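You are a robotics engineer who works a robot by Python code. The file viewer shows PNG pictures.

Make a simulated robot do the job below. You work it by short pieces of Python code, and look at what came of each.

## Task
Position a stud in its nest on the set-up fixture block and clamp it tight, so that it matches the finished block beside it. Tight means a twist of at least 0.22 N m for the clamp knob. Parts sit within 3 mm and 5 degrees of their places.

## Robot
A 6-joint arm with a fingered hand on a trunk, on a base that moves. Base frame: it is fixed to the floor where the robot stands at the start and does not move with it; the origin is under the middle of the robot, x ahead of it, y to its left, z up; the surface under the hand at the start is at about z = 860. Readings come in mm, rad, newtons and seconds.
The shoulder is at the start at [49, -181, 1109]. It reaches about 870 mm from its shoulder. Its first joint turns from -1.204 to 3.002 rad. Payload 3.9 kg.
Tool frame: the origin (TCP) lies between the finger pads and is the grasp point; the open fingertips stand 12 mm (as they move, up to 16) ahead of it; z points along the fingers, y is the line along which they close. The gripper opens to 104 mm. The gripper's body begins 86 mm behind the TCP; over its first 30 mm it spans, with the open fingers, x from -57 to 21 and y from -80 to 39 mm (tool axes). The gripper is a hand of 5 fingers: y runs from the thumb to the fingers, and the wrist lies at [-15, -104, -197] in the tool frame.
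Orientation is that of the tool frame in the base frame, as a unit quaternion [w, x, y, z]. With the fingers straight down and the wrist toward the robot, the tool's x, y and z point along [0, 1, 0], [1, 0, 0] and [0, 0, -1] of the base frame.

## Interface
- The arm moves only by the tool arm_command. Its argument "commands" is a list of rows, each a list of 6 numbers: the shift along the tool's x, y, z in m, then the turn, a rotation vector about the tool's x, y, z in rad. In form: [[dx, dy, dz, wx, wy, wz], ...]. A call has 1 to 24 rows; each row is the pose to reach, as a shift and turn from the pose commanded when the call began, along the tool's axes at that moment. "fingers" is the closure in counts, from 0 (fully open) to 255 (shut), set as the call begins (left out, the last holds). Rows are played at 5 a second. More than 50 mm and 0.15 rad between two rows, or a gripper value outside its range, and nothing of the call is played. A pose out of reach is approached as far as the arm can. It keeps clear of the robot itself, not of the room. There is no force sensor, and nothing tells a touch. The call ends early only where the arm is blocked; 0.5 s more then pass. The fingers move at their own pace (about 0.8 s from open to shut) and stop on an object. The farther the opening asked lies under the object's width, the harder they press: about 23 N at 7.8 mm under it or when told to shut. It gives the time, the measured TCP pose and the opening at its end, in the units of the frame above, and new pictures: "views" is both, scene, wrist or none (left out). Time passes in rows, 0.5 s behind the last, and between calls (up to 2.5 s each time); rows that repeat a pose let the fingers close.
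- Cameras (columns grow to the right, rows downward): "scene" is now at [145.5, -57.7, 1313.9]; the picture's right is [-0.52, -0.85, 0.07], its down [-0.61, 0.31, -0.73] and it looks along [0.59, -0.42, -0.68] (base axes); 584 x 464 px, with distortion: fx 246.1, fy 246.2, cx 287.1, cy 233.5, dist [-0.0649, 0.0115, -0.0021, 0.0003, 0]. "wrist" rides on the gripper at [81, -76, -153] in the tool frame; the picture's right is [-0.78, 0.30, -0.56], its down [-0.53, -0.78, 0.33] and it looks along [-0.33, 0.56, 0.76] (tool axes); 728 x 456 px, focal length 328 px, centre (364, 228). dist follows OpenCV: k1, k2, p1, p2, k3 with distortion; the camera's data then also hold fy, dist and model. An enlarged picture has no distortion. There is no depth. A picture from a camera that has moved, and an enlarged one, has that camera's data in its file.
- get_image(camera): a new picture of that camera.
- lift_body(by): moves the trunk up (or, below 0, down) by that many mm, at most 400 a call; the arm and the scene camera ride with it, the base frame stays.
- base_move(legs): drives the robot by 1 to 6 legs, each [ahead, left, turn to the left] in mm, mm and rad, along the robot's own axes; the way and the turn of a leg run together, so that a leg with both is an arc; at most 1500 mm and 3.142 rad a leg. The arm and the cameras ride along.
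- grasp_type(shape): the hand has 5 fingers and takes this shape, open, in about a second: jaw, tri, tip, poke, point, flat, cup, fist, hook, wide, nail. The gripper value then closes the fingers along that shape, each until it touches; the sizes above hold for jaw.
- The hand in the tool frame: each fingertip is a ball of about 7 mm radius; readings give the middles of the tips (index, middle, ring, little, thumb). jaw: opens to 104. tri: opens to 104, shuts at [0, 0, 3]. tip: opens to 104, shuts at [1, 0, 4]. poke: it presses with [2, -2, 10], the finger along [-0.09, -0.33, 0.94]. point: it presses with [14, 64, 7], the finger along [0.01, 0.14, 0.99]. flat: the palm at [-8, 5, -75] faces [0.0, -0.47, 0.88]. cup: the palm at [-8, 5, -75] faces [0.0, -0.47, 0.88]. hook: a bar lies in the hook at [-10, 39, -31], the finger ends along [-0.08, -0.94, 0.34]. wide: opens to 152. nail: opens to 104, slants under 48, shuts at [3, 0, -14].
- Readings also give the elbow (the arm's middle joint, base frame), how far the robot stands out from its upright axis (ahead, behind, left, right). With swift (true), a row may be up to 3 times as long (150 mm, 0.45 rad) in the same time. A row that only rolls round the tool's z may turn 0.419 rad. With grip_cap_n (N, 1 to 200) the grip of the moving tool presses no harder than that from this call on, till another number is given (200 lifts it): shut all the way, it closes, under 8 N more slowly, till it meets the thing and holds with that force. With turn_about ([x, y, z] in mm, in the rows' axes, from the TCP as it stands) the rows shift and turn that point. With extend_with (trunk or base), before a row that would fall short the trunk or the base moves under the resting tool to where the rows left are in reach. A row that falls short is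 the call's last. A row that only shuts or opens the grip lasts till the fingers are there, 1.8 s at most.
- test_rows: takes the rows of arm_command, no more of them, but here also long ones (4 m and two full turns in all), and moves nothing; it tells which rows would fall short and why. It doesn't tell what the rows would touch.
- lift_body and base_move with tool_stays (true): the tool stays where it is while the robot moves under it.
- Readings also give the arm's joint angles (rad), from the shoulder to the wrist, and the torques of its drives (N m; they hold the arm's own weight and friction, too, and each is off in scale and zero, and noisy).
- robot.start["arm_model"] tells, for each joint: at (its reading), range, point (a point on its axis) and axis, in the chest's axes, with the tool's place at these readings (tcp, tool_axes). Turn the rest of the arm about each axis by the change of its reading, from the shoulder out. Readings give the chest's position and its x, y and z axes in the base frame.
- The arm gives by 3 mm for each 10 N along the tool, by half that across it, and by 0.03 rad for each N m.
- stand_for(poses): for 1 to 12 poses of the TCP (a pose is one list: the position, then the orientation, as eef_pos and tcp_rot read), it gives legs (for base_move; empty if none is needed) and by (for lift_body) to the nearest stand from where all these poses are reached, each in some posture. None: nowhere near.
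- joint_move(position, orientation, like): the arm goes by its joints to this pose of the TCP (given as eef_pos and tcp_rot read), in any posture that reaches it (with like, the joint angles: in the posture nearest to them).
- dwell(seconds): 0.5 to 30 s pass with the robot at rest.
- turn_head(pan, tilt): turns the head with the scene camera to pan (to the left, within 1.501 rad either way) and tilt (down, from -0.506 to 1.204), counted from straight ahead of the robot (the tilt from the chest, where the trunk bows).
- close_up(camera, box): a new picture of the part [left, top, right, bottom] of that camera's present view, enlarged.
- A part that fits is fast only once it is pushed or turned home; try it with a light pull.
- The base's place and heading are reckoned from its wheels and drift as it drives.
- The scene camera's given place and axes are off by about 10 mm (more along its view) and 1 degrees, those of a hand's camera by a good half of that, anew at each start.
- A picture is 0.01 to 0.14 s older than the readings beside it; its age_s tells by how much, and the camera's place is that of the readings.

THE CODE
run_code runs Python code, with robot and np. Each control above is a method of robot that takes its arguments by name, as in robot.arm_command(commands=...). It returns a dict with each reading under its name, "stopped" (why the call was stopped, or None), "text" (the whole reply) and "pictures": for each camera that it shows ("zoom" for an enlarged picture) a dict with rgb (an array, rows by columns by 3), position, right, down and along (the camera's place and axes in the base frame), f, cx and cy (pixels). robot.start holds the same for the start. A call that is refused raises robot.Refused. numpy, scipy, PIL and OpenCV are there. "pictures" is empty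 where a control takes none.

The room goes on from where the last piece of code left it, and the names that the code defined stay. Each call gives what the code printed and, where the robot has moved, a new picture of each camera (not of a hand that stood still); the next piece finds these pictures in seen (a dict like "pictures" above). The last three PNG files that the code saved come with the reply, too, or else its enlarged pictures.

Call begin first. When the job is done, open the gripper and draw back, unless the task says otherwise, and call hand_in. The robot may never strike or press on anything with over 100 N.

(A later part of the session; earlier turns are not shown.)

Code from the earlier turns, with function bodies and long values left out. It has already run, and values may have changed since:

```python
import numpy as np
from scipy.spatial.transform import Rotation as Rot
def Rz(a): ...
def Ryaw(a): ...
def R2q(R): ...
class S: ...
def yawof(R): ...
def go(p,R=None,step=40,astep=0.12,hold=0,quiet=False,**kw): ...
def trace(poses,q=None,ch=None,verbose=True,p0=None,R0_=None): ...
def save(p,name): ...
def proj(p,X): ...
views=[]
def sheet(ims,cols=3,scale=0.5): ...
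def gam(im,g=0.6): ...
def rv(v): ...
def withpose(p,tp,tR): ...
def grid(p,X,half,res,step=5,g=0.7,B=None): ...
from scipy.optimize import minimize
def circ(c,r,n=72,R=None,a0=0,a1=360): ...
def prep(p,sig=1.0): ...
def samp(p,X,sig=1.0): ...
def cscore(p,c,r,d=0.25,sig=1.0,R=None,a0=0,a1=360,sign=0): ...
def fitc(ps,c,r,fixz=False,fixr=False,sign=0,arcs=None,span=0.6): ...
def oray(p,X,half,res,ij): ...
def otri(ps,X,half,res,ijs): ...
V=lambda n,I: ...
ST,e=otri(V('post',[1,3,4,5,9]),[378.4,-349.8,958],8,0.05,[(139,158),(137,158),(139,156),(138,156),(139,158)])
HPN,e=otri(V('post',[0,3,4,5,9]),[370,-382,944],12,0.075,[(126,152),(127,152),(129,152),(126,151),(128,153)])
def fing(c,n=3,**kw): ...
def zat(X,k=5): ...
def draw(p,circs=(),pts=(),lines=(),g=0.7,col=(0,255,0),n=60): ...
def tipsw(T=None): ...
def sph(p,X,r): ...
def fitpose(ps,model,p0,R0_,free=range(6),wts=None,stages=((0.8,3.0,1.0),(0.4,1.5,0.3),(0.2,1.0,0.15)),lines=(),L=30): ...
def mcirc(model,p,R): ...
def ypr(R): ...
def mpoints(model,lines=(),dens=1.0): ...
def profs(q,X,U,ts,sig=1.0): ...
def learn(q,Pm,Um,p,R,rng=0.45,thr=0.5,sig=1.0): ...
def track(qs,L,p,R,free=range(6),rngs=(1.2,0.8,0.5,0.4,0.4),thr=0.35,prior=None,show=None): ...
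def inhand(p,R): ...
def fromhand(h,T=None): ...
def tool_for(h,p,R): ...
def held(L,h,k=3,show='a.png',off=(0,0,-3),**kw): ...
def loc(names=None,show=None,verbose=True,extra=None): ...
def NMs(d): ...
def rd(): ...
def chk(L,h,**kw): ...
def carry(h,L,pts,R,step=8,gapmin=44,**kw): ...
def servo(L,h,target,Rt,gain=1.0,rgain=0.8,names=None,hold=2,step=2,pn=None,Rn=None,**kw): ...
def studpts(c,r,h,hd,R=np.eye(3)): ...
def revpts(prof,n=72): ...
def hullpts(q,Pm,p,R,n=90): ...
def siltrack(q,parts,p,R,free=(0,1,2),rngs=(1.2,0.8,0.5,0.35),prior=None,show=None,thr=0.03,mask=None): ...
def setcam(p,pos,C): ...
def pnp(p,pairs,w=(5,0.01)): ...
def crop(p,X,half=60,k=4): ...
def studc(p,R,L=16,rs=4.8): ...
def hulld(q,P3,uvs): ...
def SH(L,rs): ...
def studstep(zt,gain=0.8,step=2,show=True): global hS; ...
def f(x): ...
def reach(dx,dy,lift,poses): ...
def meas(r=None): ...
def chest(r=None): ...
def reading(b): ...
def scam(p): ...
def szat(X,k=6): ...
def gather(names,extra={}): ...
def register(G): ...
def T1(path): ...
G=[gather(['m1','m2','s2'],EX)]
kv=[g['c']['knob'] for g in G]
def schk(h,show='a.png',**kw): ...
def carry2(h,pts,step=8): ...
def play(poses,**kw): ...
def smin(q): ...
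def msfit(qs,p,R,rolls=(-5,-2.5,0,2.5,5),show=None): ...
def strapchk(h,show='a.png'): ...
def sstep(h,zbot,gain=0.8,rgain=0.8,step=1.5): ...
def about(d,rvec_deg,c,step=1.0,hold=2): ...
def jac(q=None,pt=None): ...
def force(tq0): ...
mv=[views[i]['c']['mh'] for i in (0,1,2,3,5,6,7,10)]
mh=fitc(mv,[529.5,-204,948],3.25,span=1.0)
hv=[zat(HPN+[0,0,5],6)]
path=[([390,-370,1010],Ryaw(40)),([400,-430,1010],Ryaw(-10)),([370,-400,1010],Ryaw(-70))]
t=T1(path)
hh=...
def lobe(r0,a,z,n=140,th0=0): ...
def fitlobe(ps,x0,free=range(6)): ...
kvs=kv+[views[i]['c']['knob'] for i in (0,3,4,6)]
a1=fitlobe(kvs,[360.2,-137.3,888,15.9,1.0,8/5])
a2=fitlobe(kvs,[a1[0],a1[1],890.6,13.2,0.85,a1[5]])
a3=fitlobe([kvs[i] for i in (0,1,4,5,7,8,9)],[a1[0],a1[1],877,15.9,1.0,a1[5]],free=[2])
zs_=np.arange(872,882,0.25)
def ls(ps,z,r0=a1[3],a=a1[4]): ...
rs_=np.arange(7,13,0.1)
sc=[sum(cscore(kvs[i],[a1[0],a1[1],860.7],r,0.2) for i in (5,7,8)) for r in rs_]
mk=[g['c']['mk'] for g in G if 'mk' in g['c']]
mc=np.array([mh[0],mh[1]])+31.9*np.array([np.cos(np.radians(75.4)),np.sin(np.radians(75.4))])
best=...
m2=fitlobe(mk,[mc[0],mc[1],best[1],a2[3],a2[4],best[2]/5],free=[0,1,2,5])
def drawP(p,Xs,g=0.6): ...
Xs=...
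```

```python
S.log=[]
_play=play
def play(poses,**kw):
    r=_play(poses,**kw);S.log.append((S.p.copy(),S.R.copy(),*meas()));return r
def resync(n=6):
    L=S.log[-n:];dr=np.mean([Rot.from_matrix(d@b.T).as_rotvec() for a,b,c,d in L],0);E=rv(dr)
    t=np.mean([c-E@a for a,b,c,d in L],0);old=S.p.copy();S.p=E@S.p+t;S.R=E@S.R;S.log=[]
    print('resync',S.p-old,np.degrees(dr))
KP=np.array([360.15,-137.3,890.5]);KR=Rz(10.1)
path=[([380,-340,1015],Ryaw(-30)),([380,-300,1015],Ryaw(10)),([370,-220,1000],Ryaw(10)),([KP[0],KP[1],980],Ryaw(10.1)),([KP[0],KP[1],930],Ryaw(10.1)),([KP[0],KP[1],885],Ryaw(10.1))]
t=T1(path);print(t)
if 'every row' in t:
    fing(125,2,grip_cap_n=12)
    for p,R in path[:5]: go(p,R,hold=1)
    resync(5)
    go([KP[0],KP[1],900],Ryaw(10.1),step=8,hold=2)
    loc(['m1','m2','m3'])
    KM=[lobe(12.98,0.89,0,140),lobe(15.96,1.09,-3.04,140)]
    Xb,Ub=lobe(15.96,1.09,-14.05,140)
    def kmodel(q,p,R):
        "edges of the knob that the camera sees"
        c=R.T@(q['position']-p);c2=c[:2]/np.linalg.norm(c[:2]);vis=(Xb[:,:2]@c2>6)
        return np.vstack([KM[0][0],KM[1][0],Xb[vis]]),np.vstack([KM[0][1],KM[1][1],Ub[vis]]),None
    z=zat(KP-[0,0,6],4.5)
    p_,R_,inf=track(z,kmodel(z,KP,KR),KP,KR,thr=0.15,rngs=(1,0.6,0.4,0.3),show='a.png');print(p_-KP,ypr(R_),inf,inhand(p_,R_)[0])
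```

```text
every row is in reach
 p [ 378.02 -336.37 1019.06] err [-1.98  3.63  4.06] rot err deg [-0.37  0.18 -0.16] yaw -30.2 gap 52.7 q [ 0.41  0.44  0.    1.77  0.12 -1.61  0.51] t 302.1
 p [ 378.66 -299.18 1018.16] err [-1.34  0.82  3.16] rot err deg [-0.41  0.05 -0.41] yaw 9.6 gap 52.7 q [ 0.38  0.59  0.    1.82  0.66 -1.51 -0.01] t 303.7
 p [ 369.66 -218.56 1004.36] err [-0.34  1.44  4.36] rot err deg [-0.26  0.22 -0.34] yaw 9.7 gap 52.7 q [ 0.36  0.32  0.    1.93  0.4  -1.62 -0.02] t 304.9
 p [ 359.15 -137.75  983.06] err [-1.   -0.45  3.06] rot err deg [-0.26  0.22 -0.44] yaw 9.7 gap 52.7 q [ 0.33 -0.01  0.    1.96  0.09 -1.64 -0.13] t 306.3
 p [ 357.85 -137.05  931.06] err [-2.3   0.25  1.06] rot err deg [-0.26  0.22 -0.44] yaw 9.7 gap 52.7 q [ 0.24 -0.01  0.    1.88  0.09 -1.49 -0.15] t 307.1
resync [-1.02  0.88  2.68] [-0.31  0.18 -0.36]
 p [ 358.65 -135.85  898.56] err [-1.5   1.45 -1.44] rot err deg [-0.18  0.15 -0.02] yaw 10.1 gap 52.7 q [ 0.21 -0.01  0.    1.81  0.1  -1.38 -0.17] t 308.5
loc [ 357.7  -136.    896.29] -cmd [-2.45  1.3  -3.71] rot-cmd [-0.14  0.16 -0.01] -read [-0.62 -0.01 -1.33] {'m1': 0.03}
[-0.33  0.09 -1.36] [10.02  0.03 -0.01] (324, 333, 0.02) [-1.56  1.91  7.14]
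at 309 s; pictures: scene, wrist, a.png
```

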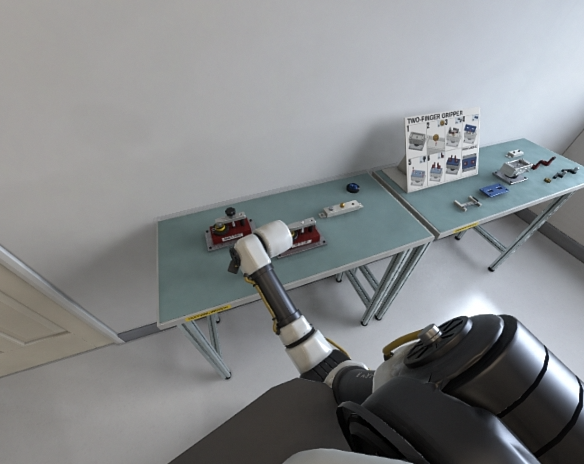

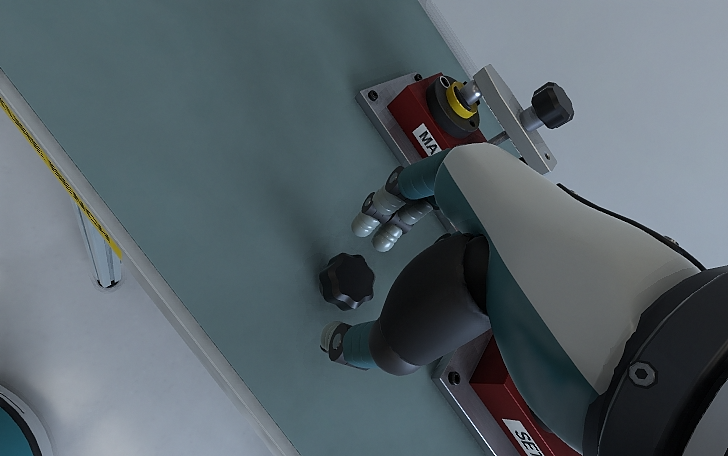

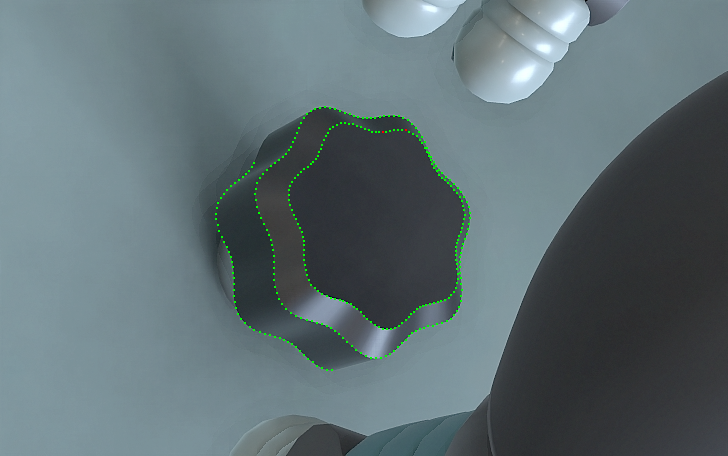

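```python
def kchk(h,show='a.png',rngs=(1.0,0.6,0.4,0.3),free=range(6),quiet=False):
    p,R=fromhand(h);z=zat(p-[0,0,6],4.5)
    p_,R_,inf=track(z,kmodel(z,p,R),p,R,thr=0.15,rngs=rngs,show=show,free=free);h2=inhand(p_,R_)
    if not quiet: print('  knob',p_,ypr(R_),inf,'in hand',h2[0],'moved',h2[0]-h[0],np.degrees(Rot.from_matrix(h2[1]@h[1].T).as_rotvec()),'gap',S.last['finger_gap'])
    return h2
hK=inhand(p_,R_)
go(S.p+S.R@(hK[0]-[0,0,-5]),step=3,hold=2);rd();hK=kchk(inhand(KP,KR),rngs=(1.6,1,0.6,0.4,0.3))
if np.abs(hK[0]-[0,0,-5]).max()>0.7:
    go(S.p+S.R@(hK[0]-[0,0,-5])*0.9,hold=2);rd();hK=kchk(inhand(KP,KR),rngs=(1.6,1,0.6,0.4,0.3))
```

```text
p [ 362.15 -137.96  886.56] err [-0.15  0.54 -1.3 ] rot err deg [-0.09  0.07 -0.02] yaw 10.1 gap 52.7 q [ 0.21 -0.    0.    1.77  0.1  -1.34 -0.17] t 310.0
  knob [ 361.4  -137.09  890.43] [ 9.99 -0.04 -0.03] (325, 333, 0.019) in hand [ 0.55 -0.55 -4.37] moved [-0.01  1.27  0.07] [-0.05  0.02  0.11] gap 52.7
at 310 s; pictures: scene, wrist, a.png
```

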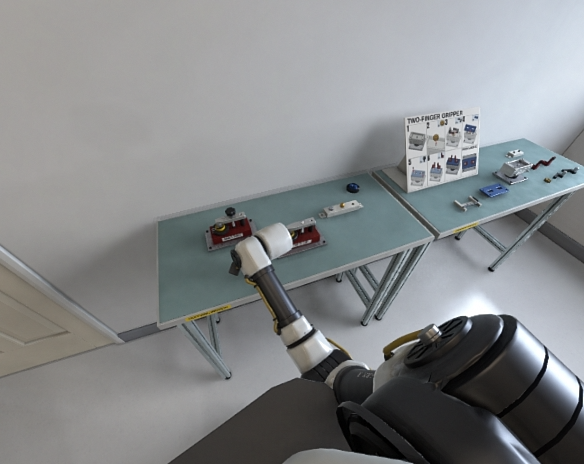

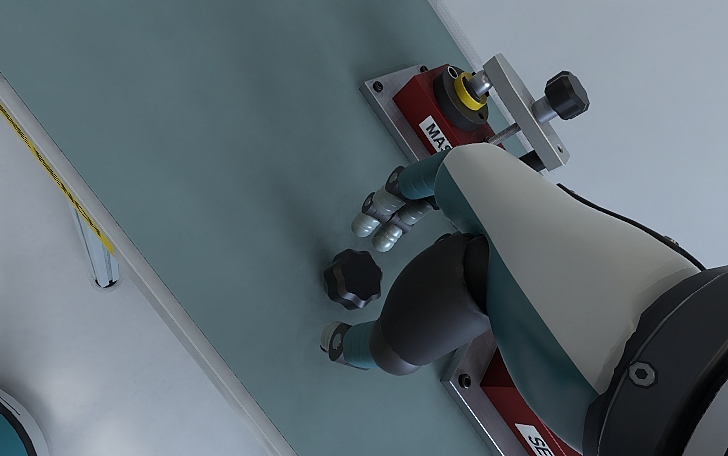

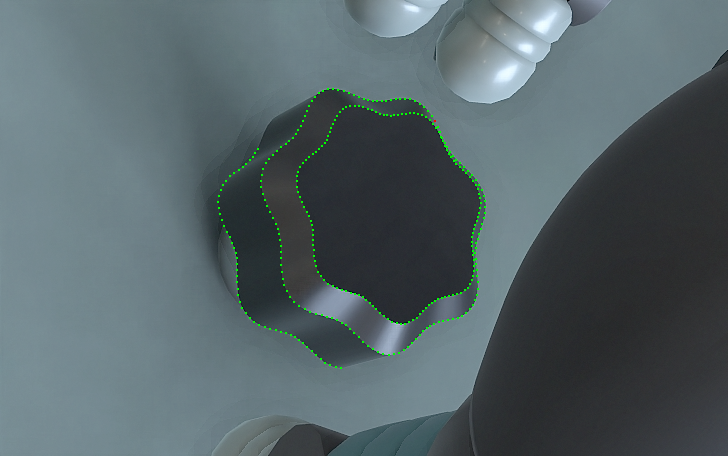

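```python
for c in [160,172]:
    r=fing(c,2,grip_cap_n=11);print(c,r['finger_gap'],r['fingertips'])
r=fing(255,5,grip_cap_n=11);print(r['finger_gap'],r['fingertips'])
rd();hK=kchk(hK,rngs=(2,1.3,0.8,0.5,0.3,0.3))
go(S.p+[0,0,8],step=2,hold=1)
rd();hK=kchk(hK,show='b.png',rngs=(1.3,0.8,0.5,0.3,0.3))
```

```text
160 40.2 [[8.2, 26.2, 4.1], [-9.4, 25.7, 3.7], [-25.3, -6.5, -54.7], [-35.7, -7.7, -61.5], [0.1, -27.3, 1.9]]
172 34.0 [[9.2, 23.4, 4.2], [-8.5, 23.5, 3.4], [-25.4, -7.5, -55.2], [-35.7, -7.7, -61.5], [-0.1, -25.7, 3.0]]
27.8 [[9.2, 21.0, 3.8], [-8.0, 19.8, 3.8], [-24.0, -6.1, -64.2], [-36.0, -6.6, -69.5], [-0.4, -21.4, 3.1]]
  knob [ 362.43 -136.79  890.99] [10.62 -0.    0.73] (307, 333, 0.02) in hand [ 0.54  0.59 -4.92] moved [-0.01  1.14 -0.56] [ 0.18 -0.75 -0.63] gap 27.8
 p [ 361.05 -136.36  894.16] err [-1.25  2.14 -1.7 ] rot err deg [-0.09  0.07 -0.02] yaw 10.1 gap 27.8 q [ 0.21 -0.01  0.    1.8   0.1  -1.37 -0.17] t 315.3
  knob [ 361.67 -135.7   899.25] [10.63 -0.03  0.74] (310, 333, 0.02) in hand [ 0.53  0.61 -4.89] moved [-0.01  0.02  0.03] [ 0.   -0.05 -0.01] gap 27.8
at 315 s; pictures: scene, wrist, a.png, b.png
```

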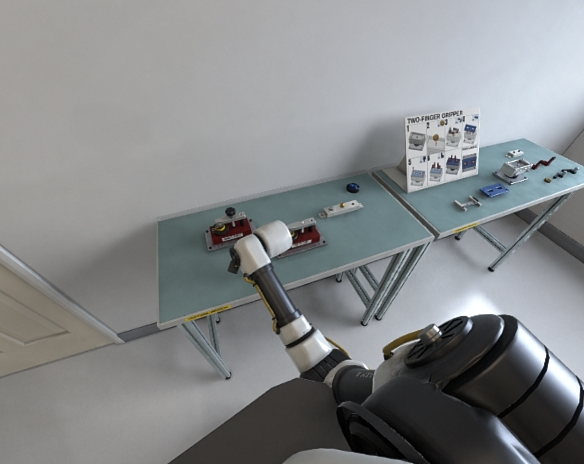

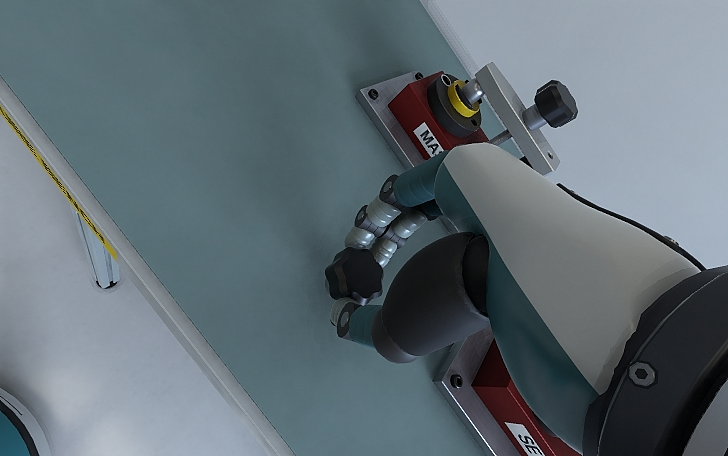

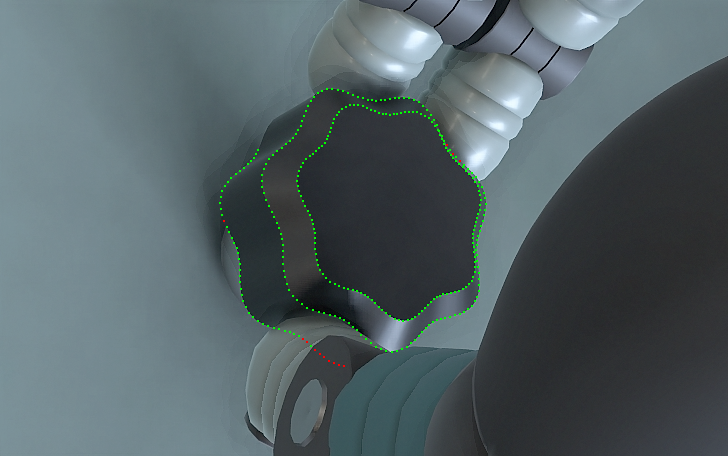

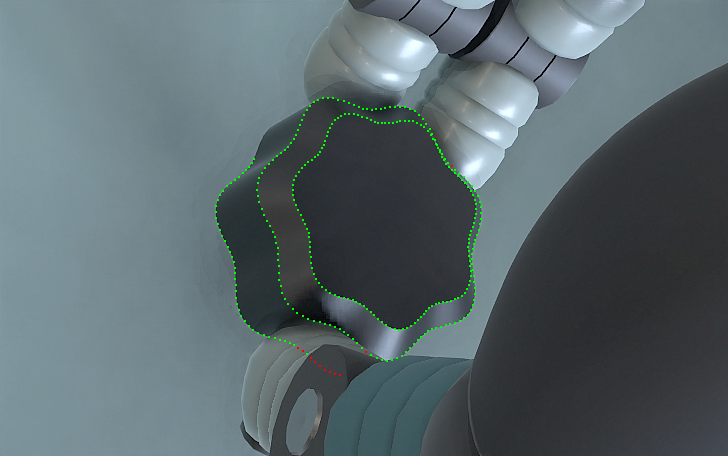

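```python
Y0=50
KT=lambda zb:np.array([ST[0],ST[1],zb+30])
pts=[([385,-195,900],Rz(20)),([390,-205,994],Rz(30)),([385,-280,994],Rz(45)),(KT(964),Rz(Y0))]
tps=[tool_for(hK,p,R) for p,R in pts]
print(T1(tps+[([ST[0],ST[1],985],Ryaw(y)) for y in (60,20,-20,-60,-100)]+[([ST[0],ST[1],972],Ryaw(y)) for y in (-100,-60,-20,20,60)]))
trace(tps+[([ST[0],ST[1],985],Ryaw(y)) for y in (60,20,-20,-60,-100)])
for p,R in pts:
    tp,tR=tool_for(hK,p,R);go(tp,tR,step=8,astep=0.04,quiet=True);rd();h0=hK;hK=kchk(hK)
    if np.abs(hK[0]-h0[0]).max()>1: print('CHECK');break
else:
    fing(255,2);LMK=['s1','s2','s3','s4','m3','m4'];loc(LMK,show='b.png');hK=kchk(hK);p,R=fromhand(hK);print('bottom err',p+R@[0,0,-30]-ST)
    zs=szat(ST);save(gam(zs['rgb']),'c.png')
```

```text
every row is in reach
-> [ 384.59 -195.64  895.1 ] 19 [ 0.29  0.24  0.    1.67  0.45 -1.34 -0.29] 0.0 True
-> [ 389.71 -205.7   989.1 ] 29 [ 0.43  0.36  0.    1.77  0.67 -1.58 -0.34] 0.0 True
-> [ 384.9  -280.76  989.1 ] 44 [ 0.5   0.59  0.    1.56  1.04 -1.57 -0.67] 0.0 True
-> [ 378.46 -349.5   989.1 ] 49 [ 0.59  0.7   0.    1.33  1.17 -1.6  -0.91] 0.0001 True
-> [ 378.5  -348.74  985.  ] 60 [ 0.67  0.67  0.    1.21  1.17 -1.7  -1.13] 0.0 True
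-> [ 378.5  -348.74  985.  ] 20 [ 0.37  0.73  0.    1.61  0.93 -1.35 -0.3 ] 0.0 True
-> [ 378.5  -348.74  985.  ] -20 [ 0.33  0.54  0.    1.72  0.31 -1.43  0.39] 0.0 True
-> [ 378.5  -348.74  985.  ] -60 [ 0.47  0.3   0.    1.56 -0.25 -1.64  0.9 ] 0.0 True
-> [ 378.5  -348.74  985.  ] -100 [ 0.68  0.19  0.    1.2  -0.52 -1.87  1.46] 0.0 True
  knob [ 384.32 -194.42  897.54] [20.16  0.04 -0.18] (304, 333, 0.02) in hand [ 0.54  0.61 -4.87] moved [0.01 0.01 0.02] [ 0.01  0.   -0.02] gap 27.8
  knob [ 389.17 -204.66  991.11] [29.91  0.36  0.05] (309, 333, 0.019) in hand [ 0.53  0.62 -4.88] moved [-0.    0.01 -0.01] [-0.05  0.03 -0.03] gap 27.8
  knob [ 387.03 -278.48  992.83] [44.42  0.52 -0.03] (311, 333, 0.02) in hand [ 0.2   0.79 -4.73] moved [-0.34  0.17  0.15] [0.27 0.39 0.5 ] gap 27.7
  knob [ 378.05 -348.14  991.55] [51.47  0.29  0.11] (303, 332, 0.02) in hand [-0.21  0.84 -4.83] moved [-0.4   0.05 -0.1 ] [ 0.31  0.16 -1.38] gap 27.7
loc [ 377.52 -347.88  987.28] -cmd [-0.61  1.56 -1.98] rot-cmd [-0.03 -0.    0.02] -read [-0.14  0.67  0.34] {'s1': 0.02, 's3': 0.05, 'm3': 0.03}
  knob [ 378.22 -347.4   992.11] [51.43  0.28  0.11] (303, 333, 0.019) in hand [-0.21  0.84 -4.82] moved [ 0. -0.  0.] [-0.06  0.02 -0.03] gap 27.7
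bottom err [-0.42  1.28  4.06]
at 325 s; pictures: scene, wrist, b.png, a.png, c.png
```

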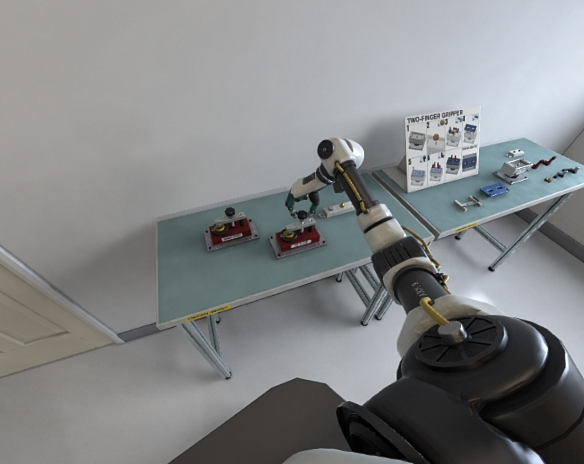

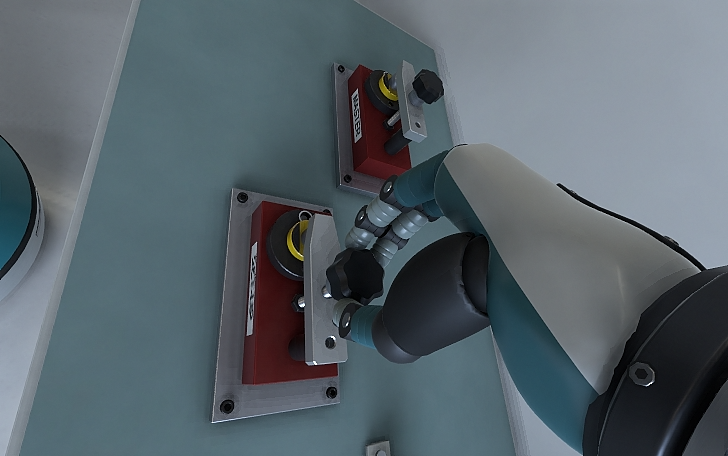

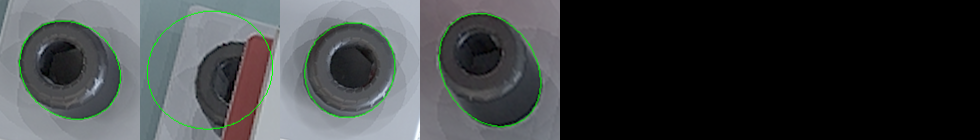

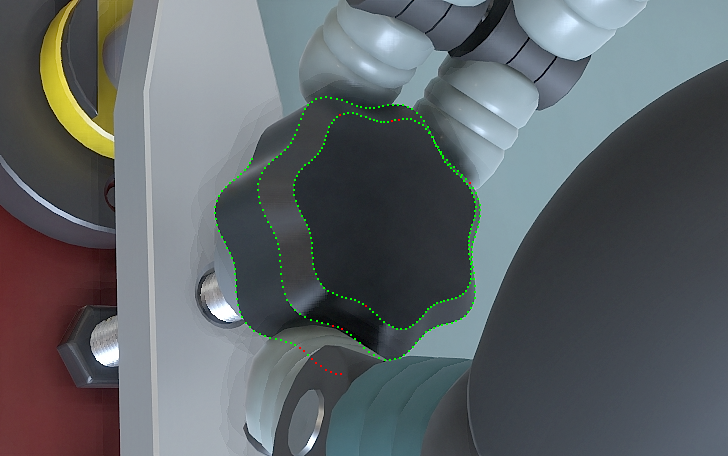

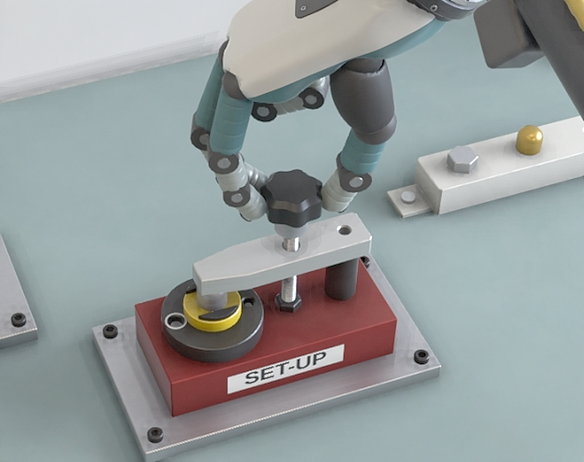

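```python
LMK=['s1','s3','m3','m1']
tqk=np.array(S.last['joint torques']);print(tqk)
def kstep(h,zb,gain=0.8,rgain=0.6,step=1.2):
    p,R=fromhand(h);b=p+R@[0,0,-30];dR=rv(rgain*Rot.from_matrix(Rz(ypr(R)[0])@R.T).as_rotvec())
    d=np.r_[ST[:2],zb]-b;d[:2]*=gain;arm=b-S.T[0]
    go(S.p+d+arm-dR@arm,dR@S.R,step=step,hold=2,quiet=True)
    loc(LMK);h=kchk(h);p,R=fromhand(h);print('   BOTTOM',p+R@[0,0,-30]-ST,S.last['joint torques']);force(tqk)
    return h
hK=kstep(hK,960,1.0);hK=kstep(hK,958.6,0.7)
```

```text
[14.23  9.76 -0.56  5.71 -0.04  0.43 -0.01]
loc [ 378.57 -348.44  984.71] -cmd [ 0.09  2.32 -2.44] rot-cmd [-0.13  0.13 -0.01] -read [ 0.03 -0.09  0.47] {'s1': 0.05, 's3': 0.02, 'm3': 0.04, 'm1': 0.08}
  knob [ 379.07 -347.88  989.49] [51.27  0.09  0.36] (302, 333, 0.018) in hand [-0.01  0.77 -4.78] moved [ 0.2  -0.07  0.05] [ 0.07 -0.26  0.13] gap 27.0
   BOTTOM [0.52 0.67 1.44] [14.55, 9.63, -0.44, 5.92, 0.0, 0.4, -0.04]
   force by hand [-0.12  0.08  0.34]
loc [ 378.63 -349.02  984.56] -cmd [ 0.54  2.29 -1.7 ] rot-cmd [0.18 0.01 0.04] -read [ 0.31 -0.05 -0.06] {'s1': 0.04, 's3': 0.06, 'm3': 0.06, 'm1': 0.03}
  knob [ 379.15 -348.5   989.32] [51.33 -0.08 -0.12] (307, 333, 0.019) in hand [-0.02  0.8  -4.75] moved [-0.01  0.03  0.03] [ 0.03 -0.03 -0.01] gap 27.0
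   BOTTOM [0.69 0.3  1.27] [13.91, 10.48, -0.56, 5.91, 0.04, 0.48, -0.01]
   force by hand [0.06 0.13 0.47]
at 327 s; pictures: scene, wrist, a.png
```

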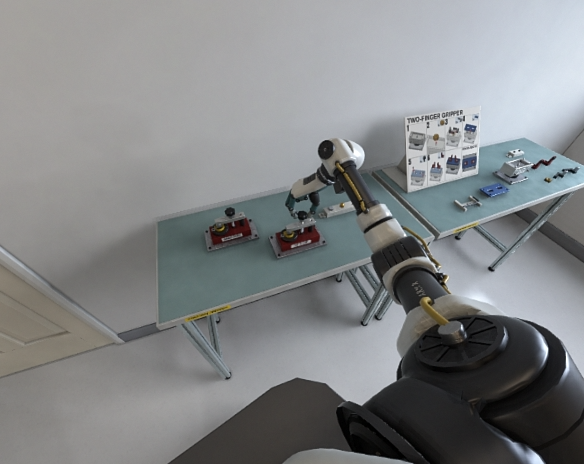

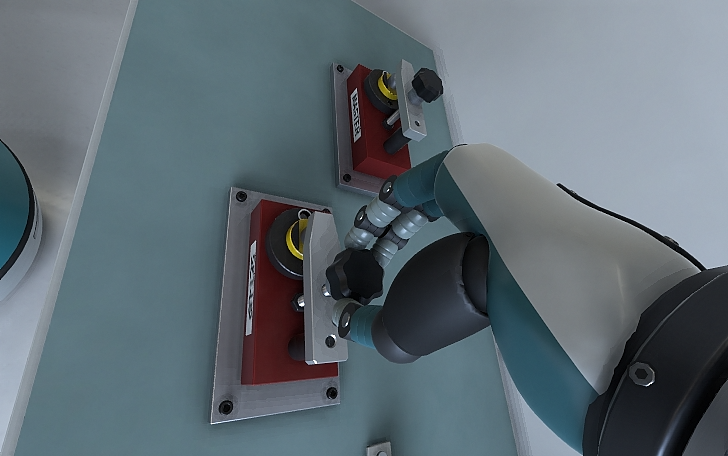

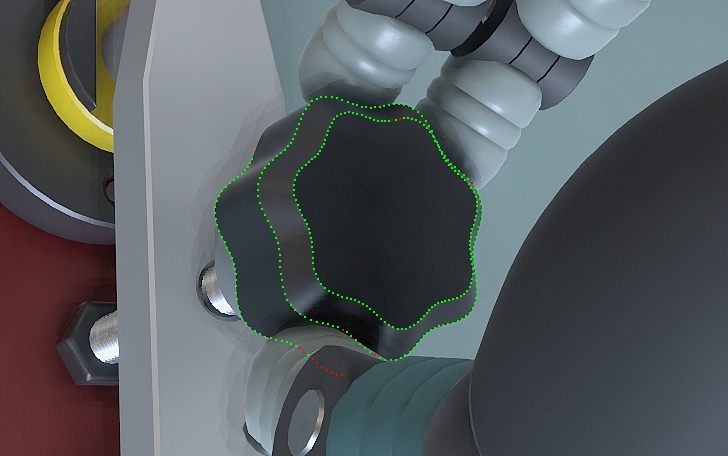

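```python
for zb0 in [957.6,956.0,954.5]:
    h0=hK;hK=kstep(hK,zb0,0.7,0.3,1.0)
    if np.abs(hK[0]-h0[0]).max()>0.5: break
zs=szat(ST);save(gam(crop(zs,ST,70,4)['rgb']),'c.png')
```

```text
loc [ 378.14 -349.04  983.65] -cmd [ 0.52  2.48 -0.89] rot-cmd [0.17 0.02 0.02] -read [-0.34  0.29 -0.17] {'s1': 0.07, 's3': 0.07, 'm3': 0.04, 'm1': 0.05}
  knob [ 378.04 -348.55  988.05] [48.74 -1.11 -0.46] (304, 333, 0.019) in hand [ 0.42  0.36 -4.39] moved [ 0.44 -0.44  0.36] [-1.   -0.57  2.56] gap 25.3
   BOTTOM [0.12 0.43 0.  ] [14.5, 9.96, -0.59, 5.55, -0.03, 0.4, -0.06]
   force by hand [-0.02 -0.08 -0.1 ]
loc [ 378.1  -349.95  981.01] -cmd [ 0.41  1.8  -1.48] rot-cmd [-0.05 -0.07  0.03] -read [-0.01  0.28  0.13] {'s1': 0.03, 's3': 0.04, 'm3': 0.04, 'm1': 0.04}
  knob [ 378.49 -349.67  985.4 ] [49.98 -0.18 -0.74] (296, 333, 0.02) in hand [-0.09  0.48 -4.39] moved [-0.51  0.13 -0.  ] [-0.05  0.92 -1.23] gap 25.2
   BOTTOM [ 0.09 -0.55 -2.65] [14.74, 9.77, -0.45, 5.4, -0.22, 0.39, -0.08]
   force by hand [-0.01 -0.77 -0.34]
at 329 s; pictures: scene, wrist, a.png, c.png
```

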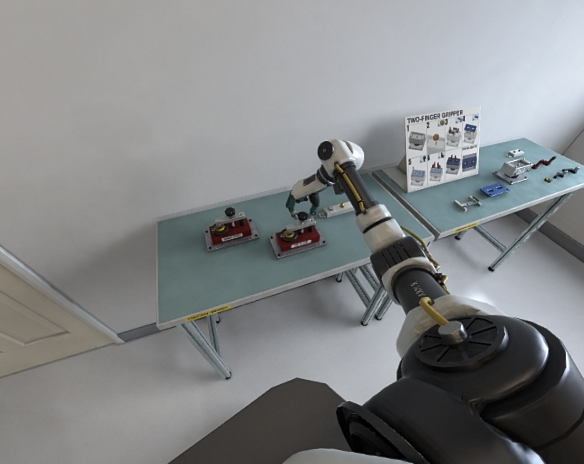

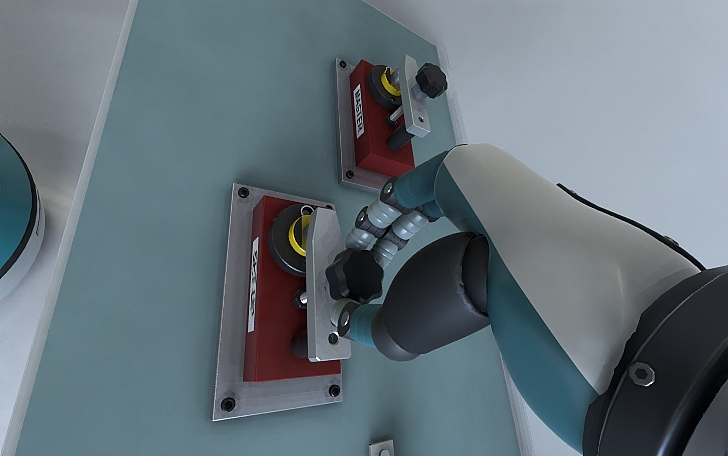

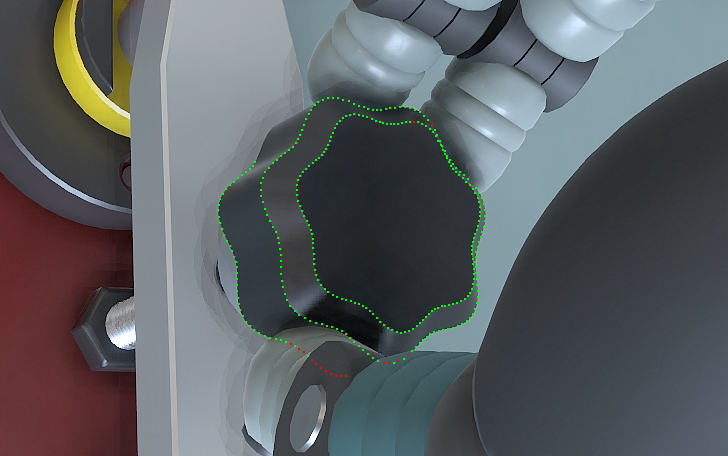

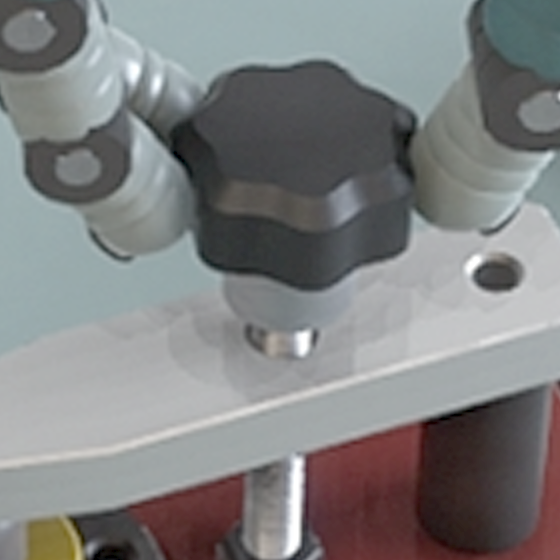

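```python
for i in range(3):
    p0,R0k=fromhand(hK);z0=(p0+R0k@[0,0,-30])[2]
    h0=hK;hK=kstep(hK,z0-1.6,0.6,0.3,0.8);F=force(tqk)
    if F[2]<-2.0 or hK[0][2]-h0[0][2]<-0.35: break
```

```text
loc [ 377.77 -349.13  978.85] -cmd [ 0.1   2.2  -2.04] rot-cmd [-0.16  0.19 -0.07] -read [ 0.07  0.05 -0.39] {'s1': 0.06, 's3': 0.05, 'm3': 0.04, 'm1': 0.05}
  knob [ 378.8  -348.56  982.91] [50.09 -0.08  0.05] (306, 333, 0.02) in hand [-0.4   1.09 -4.07] moved [-0.31  0.6   0.32] [ 0.22 -0.45 -0.2 ] gap 24.7
   BOTTOM [ 0.35  0.15 -5.14] [13.65, 11.36, -0.48, 5.8, -0.09, -0.12, 0.05]
   force by hand [-3.08 -0.39  1.84]
   force by hand [-3.08 -0.39  1.84]
loc [ 377.73 -349.24  978.46] -cmd [ 0.27  2.18 -0.83] rot-cmd [-0.14  0.05  0.01] -read [-0.07  0.28 -0.26] {'s1': 0.05, 's3': 0.06, 'm3': 0.04, 'm1': 0.03}
  knob [ 378.84 -348.58  982.81] [50.06 -0.09  0.02] (301, 333, 0.019) in hand [-0.4   1.21 -4.35] moved [ 0.01  0.12 -0.29] [0.07 0.08 0.1 ] gap 24.7
   BOTTOM [ 0.39  0.14 -5.24] [12.9, 11.17, -0.43, 4.45, -0.48, -0.23, -0.11]
   force by hand [-2.58 -1.66 -1.78]
   force by hand [-2.58 -1.66 -1.78]
loc [ 377.64 -349.48  978.34] -cmd [0.4  2.03 0.65] rot-cmd [-0.14 -0.07  0.03] -read [-0.83 -0.47 -0.4 ] {'s1': 0.09, 's3': 0.06, 'm3': 0.02, 'm1': 0.04}
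  knob [ 378.69 -348.72  983.1 ] [50.07 -0.05  0.01] (300, 333, 0.02) in hand [-0.29  1.26 -4.76] moved [ 0.11  0.05 -0.4 ] [0.08 0.09 0.02] gap 24.9
   BOTTOM [ 0.22  0.01 -4.95] [11.67, 10.12, -0.31, 3.47, -0.9, -0.35, -0.16]
   force by hand [-2.33 -2.69 -5.26]
   force by hand [-2.33 -2.69 -5.26]
at 333 s; pictures: scene, wrist, a.png
```

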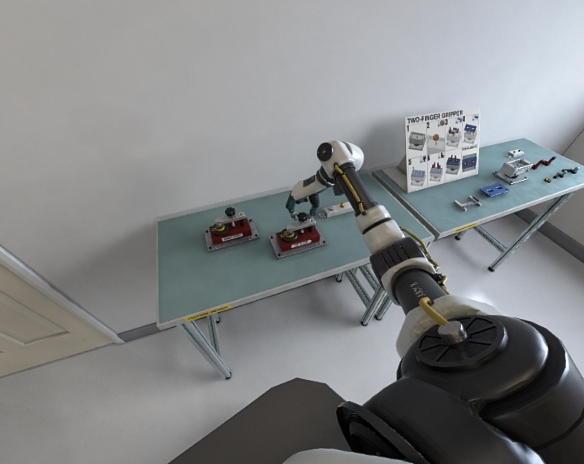

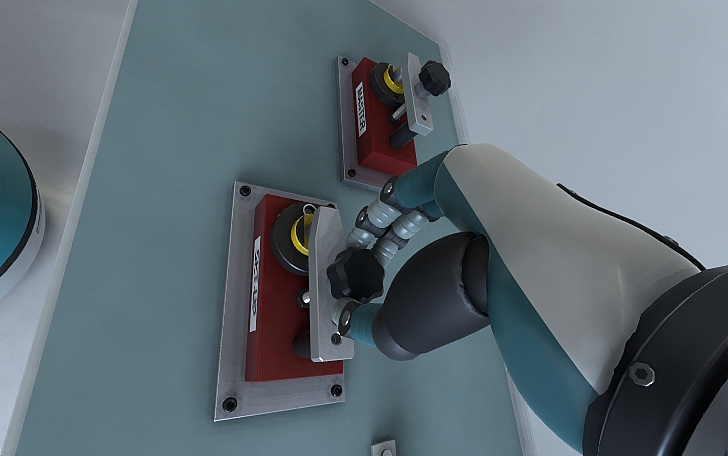

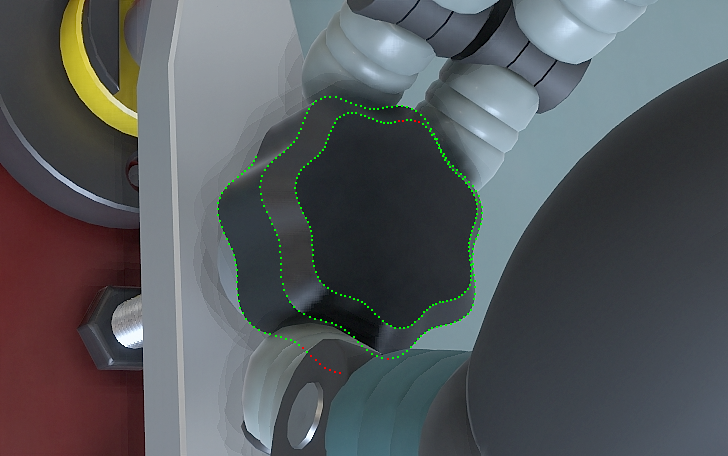

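```python
LMA=['s1','s2','s3','s4','m1','m3','m4']
def turn(deg,dz=0,d=(0,0),astep=0.1,c=(0,0.5,0),hold=1,**kw):
    cw=S.p+S.R@np.array(c,float);n=int(np.ceil(abs(np.radians(deg))/astep));ps=[]
    for k in range(1,n+1):
        R=Rz(deg*k/n)@S.R;ps.append((cw+np.r_[d,dz]*k/n-R@np.array(c,float),R))
    return play(ps+[ps[-1]]*hold,**kw)
def klook(h,names=LMA,**kw):
    loc(names);h=kchk(h,**kw);print('   tq',S.last['joint torques'],'yaw %.1f'%yawof(S.T[1]));return h
go(S.p+[0.5,0.4,0.6],hold=1,quiet=True)
for i in range(3):
    turn(-25,dz=-0.1);h0=hK;hK=klook(hK)
    if np.abs(hK[0]-h0[0]).max()>1.5: break
```

```text
loc [ 377.74 -349.39  977.98] -cmd [ 0.13  1.55 -0.21] rot-cmd [0.3  0.19 0.27] -read [-0.38 -0.86 -1.14] {'s1': 0.05, 's2': 0.04, 's3': 0.05, 'm3': 0.05, 'm4': 0.03}
  knob [ 378.84 -349.19  982.58] [27.05 -0.01 -0.16] (305, 333, 0.019) in hand [-0.23  1.08 -4.6 ] moved [ 0.07 -0.18  0.16] [-0.02 -0.3  -1.75] gap 24.9
   tq [11.31, 11.45, -0.6, 4.48, -0.88, 0.36, -0.12] yaw 25.2
loc [ 377.84 -348.72  978.13] -cmd [0.27 2.01 0.03] rot-cmd [0.19 0.03 0.18] -read [ 0.24 -0.07 -0.12] {'s1': 0.05, 's2': 0.06, 's3': 0.01, 'm3': 0.03, 'm4': 0.1}
  knob [ 378.77 -348.99  982.78] [ 2.11 -0.01 -0.04] (302, 333, 0.019) in hand [-0.22  0.93 -4.65] moved [ 0.   -0.15 -0.05] [ 0.08  0.06 -0.15] gap 24.9
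   tq [11.61, 9.23, -0.47, 4.91, -0.98, 0.46, -0.01] yaw 0.1
loc [ 377.85 -348.4   978.05] -cmd [0.23 2.12 0.06] rot-cmd [0.04 0.06 0.07] -read [-0.31 -0.09  0.34] {'s1': 0.07, 's2': 0.03, 'm3': 0.04, 'm4': 0.05}
  knob [ 378.53 -348.94  982.89] [-22.76  -0.1    0.05] (290, 333, 0.019) in hand [-0.17  0.85 -4.85] moved [ 0.06 -0.08 -0.2 ] [-0.14  0.14 -0.24] gap 24.9
   tq [11.18, 7.42, -0.42, 4.25, -1.03, -0.04, -0.07] yaw -25.0
at 337 s; pictures: scene, wrist, a.png
```

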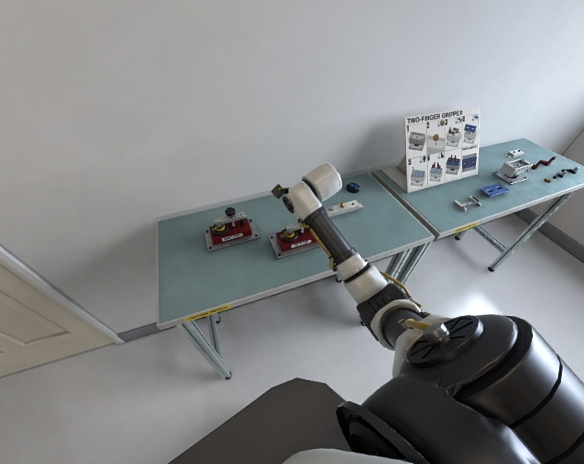

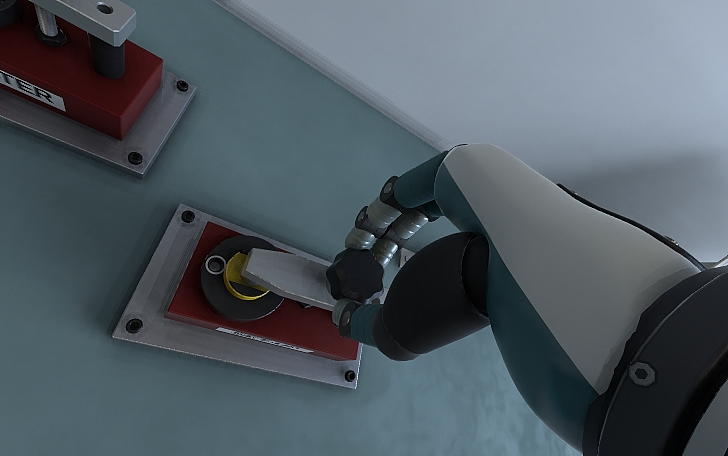

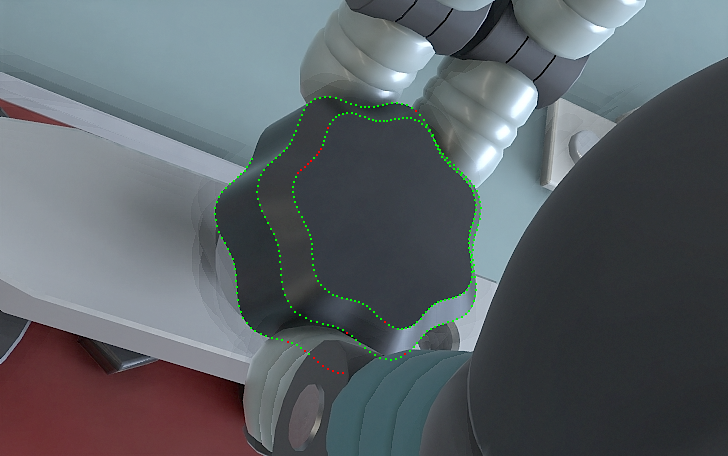

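```python
for i in range(2):
    turn(-37,dz=-0.15);h0=hK;hK=klook(hK)
tq_a=np.array(S.last['joint torques'])
go(S.p+[0,0,3.0],step=1,hold=2,quiet=True);hK=klook(hK);force(tq_a)
```

```text
loc [ 378.05 -348.98  977.3 ] -cmd [ 0.21  1.3  -0.54] rot-cmd [-0.02 -0.07  0.13] -read [ 0.16 -0.11 -0.21] {'s1': 0.2, 's2': 0.25, 's4': 0.07, 'm3': 0.03}
  knob [ 378.19 -348.83  982.47] [-60.86  -0.19   0.15] (295, 333, 0.019) in hand [ 0.24 -0.06 -5.17] moved [ 0.4  -0.91 -0.32] [0.01 0.06 1.16] gap 25.8
   tq [12.72, 5.38, -0.45, 4.38, -0.98, 0.07, -0.05] yaw -62.0
loc [ 378.51 -348.94  977.53] -cmd [ 0.36  1.3  -0.17] rot-cmd [-0.02 -0.02  0.2 ] -read [ 0.43 -0.25 -0.79] {'s2': 0.06, 's4': 0.08}
  knob [ 378.32 -348.83  982.61] [-96.39  -0.     0.02] (297, 333, 0.019) in hand [-0.16 -0.07 -5.08] moved [-0.4  -0.01  0.08] [ 0.17 -0.07 -1.39] gap 25.5
   tq [14.75, 4.1, -0.48, 5.08, -0.9, 0.12, 0.01] yaw -98.9
loc [ 378.41 -349.27  977.94] -cmd [ 0.27  0.97 -2.75] rot-cmd [0.27 0.09 0.21] -read [ 0.63 -0.4  -0.39] {'s2': 0.03, 's4': 0.02}
  knob [ 378.31 -348.97  982.66] [-97.41  -0.08  -0.05] (304, 333, 0.019) in hand [-0.13 -0.3  -4.72] moved [ 0.03 -0.23  0.37] [-0.19  0.22  1.03] gap 25.5
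   tq [16.28, 5.3, -0.41, 6.34, -1.88, -0.02, 0.03] yaw -98.9
   force by hand [-1.48 -1.06  4.88]
at 342 s; pictures: scene, wrist, a.png
```

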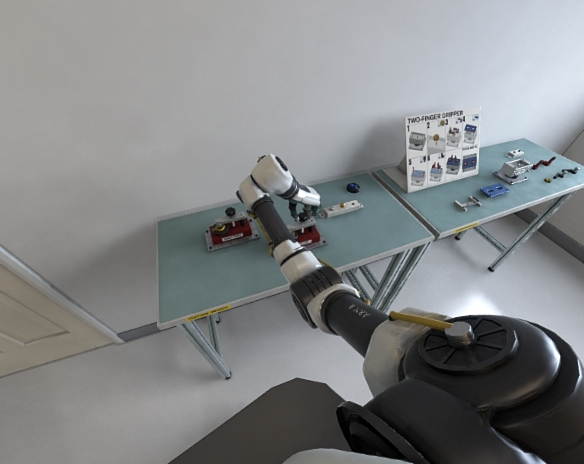

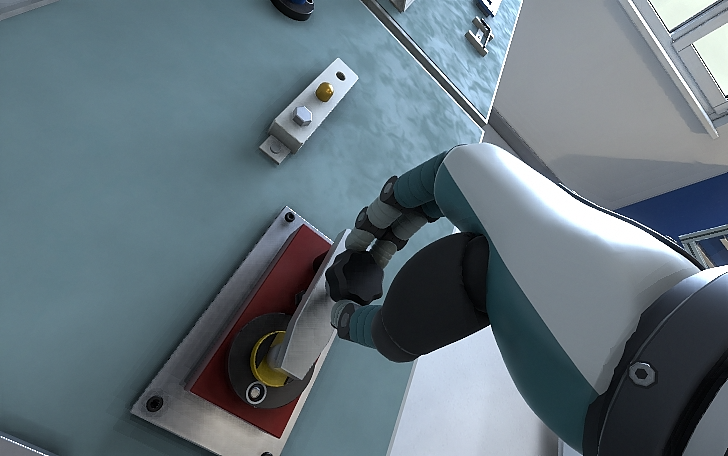

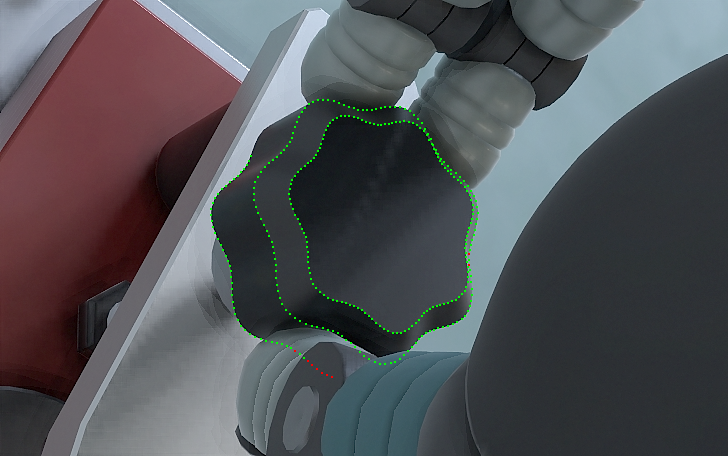

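```python
go(S.p+[0,0,-2.2],hold=1,quiet=True)
LOBE=360/7
KW=[np.array([ST[0],ST[1],982.6]),-97.4];total=147.5;hist=[(0,982.9),(total,982.6)]
def kworld(names,show='a.png'):
    loc(names,verbose=False);p,R=KW[0],Rz(KW[1]);z=zat(p-[0,0,6],4.5);best=None
    for da in (0,-8,8,-17,17,26):
        R1=Rz(KW[1]+da);o=track(z,kmodel(z,p,R1),p,R1,thr=0.15,rngs=(1.0,0.6,0.4,0.3),free=[0,1,2,5])
        if best is None or o[2][0]>best[2][0]+5: best=o
        if best[2][0]>285: break
    p_,R_,inf=track(z,kmodel(z,*best[:2]),best[0],best[1],thr=0.15,rngs=(0.3,),show=show,free=[0,1,2,5])
    a=ypr(R_)[0];a=KW[1]+(a-KW[1]+LOBE/2)%LOBE-LOBE/2
    KW[0]=np.array([ST[0],ST[1],p_[2]]);KW[1]=a
    return p_,a,inf
def regrip(ystart=52,cap=11,zt=-5.0):
    fing(135,3)
    y=yawof(S.R);k=np.floor((ystart+6-KW[1])/LOBE);KW[1]+=k*LOBE
    turn(KW[1]-y,astep=0.13,hold=2)
    names=['s1','s3','m3','m1'] if KW[1]>30 else ['s1','s2','s3','m3','m4']
    p_,a,inf=kworld(names)
    want=np.array([ST[0],ST[1],p_[2]+zt])-S.T[1]@[0,0.5,0];e=want-S.T[0]
    print('regrip: knob',p_,'az %.1f'%a,inf,'hand err',e,'yaw err %.1f'%(a-yawof(S.T[1])))
    da=a-yawof(S.T[1])
    if np.abs(e).max()>0.6 or abs(da)>1.5: go(S.p+0.8*e,Rz(da)@S.R,hold=1,quiet=True)
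    fing(168,2,grip_cap_n=cap);fing(255,4,grip_cap_n=cap)
    return p_[2]
def stroke(deg,pitch=1.25):
    global total
    turn(-deg,dz=-pitch*deg/360,astep=0.1,hold=1)
    a0=KW[1];KW[1]-=deg;KW[0][2]-=pitch*deg/360
    y=yawof(S.R);names=['s1','s3','m3','m1'] if y>30 else (['s1','s2','s3','m3','m4'] if y>-45 else ['s2','s4','m3'])
    p_,a,inf=kworld(names);total+=a0-a
    print('  turned %.1f total %.0f'%(a0-a,total),'knob',p_,inf,'lag %.1f'%(a-yawof(S.T[1])),'in hand',inhand(p_,Rz(a))[0],'gap',S.last['finger_gap'],S.last['joint torques'])
    return a-yawof(S.T[1])
for i in range(2):
    zk=regrip();hist.append((total,zk))
    stroke(75);stroke(77)
print(hist)
```

```text
regrip: knob [ 378.85 -348.63  982.42] az 56.8 (325, 333, 0.019) hand err [0.26 1.46 1.92] yaw err -0.5
  turned 74.2 total 222 knob [ 378.41 -349.05  982.05] (291, 333, 0.019) lag 1.1 in hand [ 0.05  0.99 -4.31] gap 26.9 [11.19, 8.4, -0.69, 5.99, -0.9, 0.1, -0.08]
  turned 76.1 total 298 knob [ 378.32 -348.69  981.98] (303, 333, 0.019) lag 2.1 in hand [-0.55  0.01 -4.43] gap 27.8 [16.77, 3.97, -0.36, 5.91, -1.6, 0.13, 0.06]
regrip: knob [ 378.71 -348.97  981.8 ] az 8.8 (323, 332, 0.019) hand err [ 1.03 -0.38  0.05] yaw err -0.7
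  turned 74.1 total 372 knob [ 378.21 -348.96  981.84] (298, 333, 0.019) lag 0.8 in hand [-0.68  0.52 -5.67] gap 25.2 [14.72, 4.75, -0.56, 6.06, -1.49, 0.04, -0.11]
STOPPED None
clock: 373.9
eef_pos: [380.8, -348.5, 974.8]
tcp_rot: [0.004, 0.904, -0.427, 0.002]
finger_gap: 25.2
shape: tri
fingertips: [[8.8, 18.8, 3.6], [-7.8, 20.6, 4.0], [-24.6, -5.4, -64.9], [-37.3, -6.3, -70.2], [-2.2, -21.7, 3.4]]
joint angles: [0.984, 0.182, 0.0, 0.628, -0.429, -2.023, 2.176]
joint torques: [20.03, 2.47, -0.67, 6.26, -1.0, 0.55, 0.1]
elbow: [158.8, -165.1, 1161.9]
out of reach, approached as far as the arm can: row 14 (row 14: joint 5 at its end (1 is at the shoulder); short by 3.0 mm and 0.052 rad)
joints allow a turn about the tool's z of: [0.175, -4.014]
trunk travel left (down, up): [-418.0, 39.0]
robot x, y, heading: [-136.5, 73.2, 0.0]
stands out: [648.0, 309.0, 286.0, 467.0]
chest position: [-167.8, 70.3, 1315.9]
chest axes: [[1.0, 0.0017, -0.0057], [-0.0017, 1.0, 0.0023], [0.0057, -0.0023, 1.0]]
head pan, tilt: [-0.602, 0.799]
Traceback (most recent call last):
  File "code101", line 29, in stroke
    turn(-deg,dz=-pitch*deg/360,astep=0.1,hold=1)
    ~~~~^^^^^^^^^^^^^^^^^^^^^^^^^^^^^^^^^^^^^^^^^
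  File "code99", line 7, in turn
    return play(ps+[ps[-1]]*hold,**kw)
  File "code92", line 5, in play
    r=_play(poses,**kw);S.log.append((S.p.copy(),S.R.copy(),*meas()));return r
  File "code75", line 10, in play
    print('STOPPED',r['stopped']); print(r['text']); S.p,S.R=meas(r); raise RuntimeError('stopped')
                                                                      ^^^^^^^^^^^^^^^^^^^^^^^^^^^^^
RuntimeError: stopped
at 374 s; pictures: scene, wrist, a.png
```

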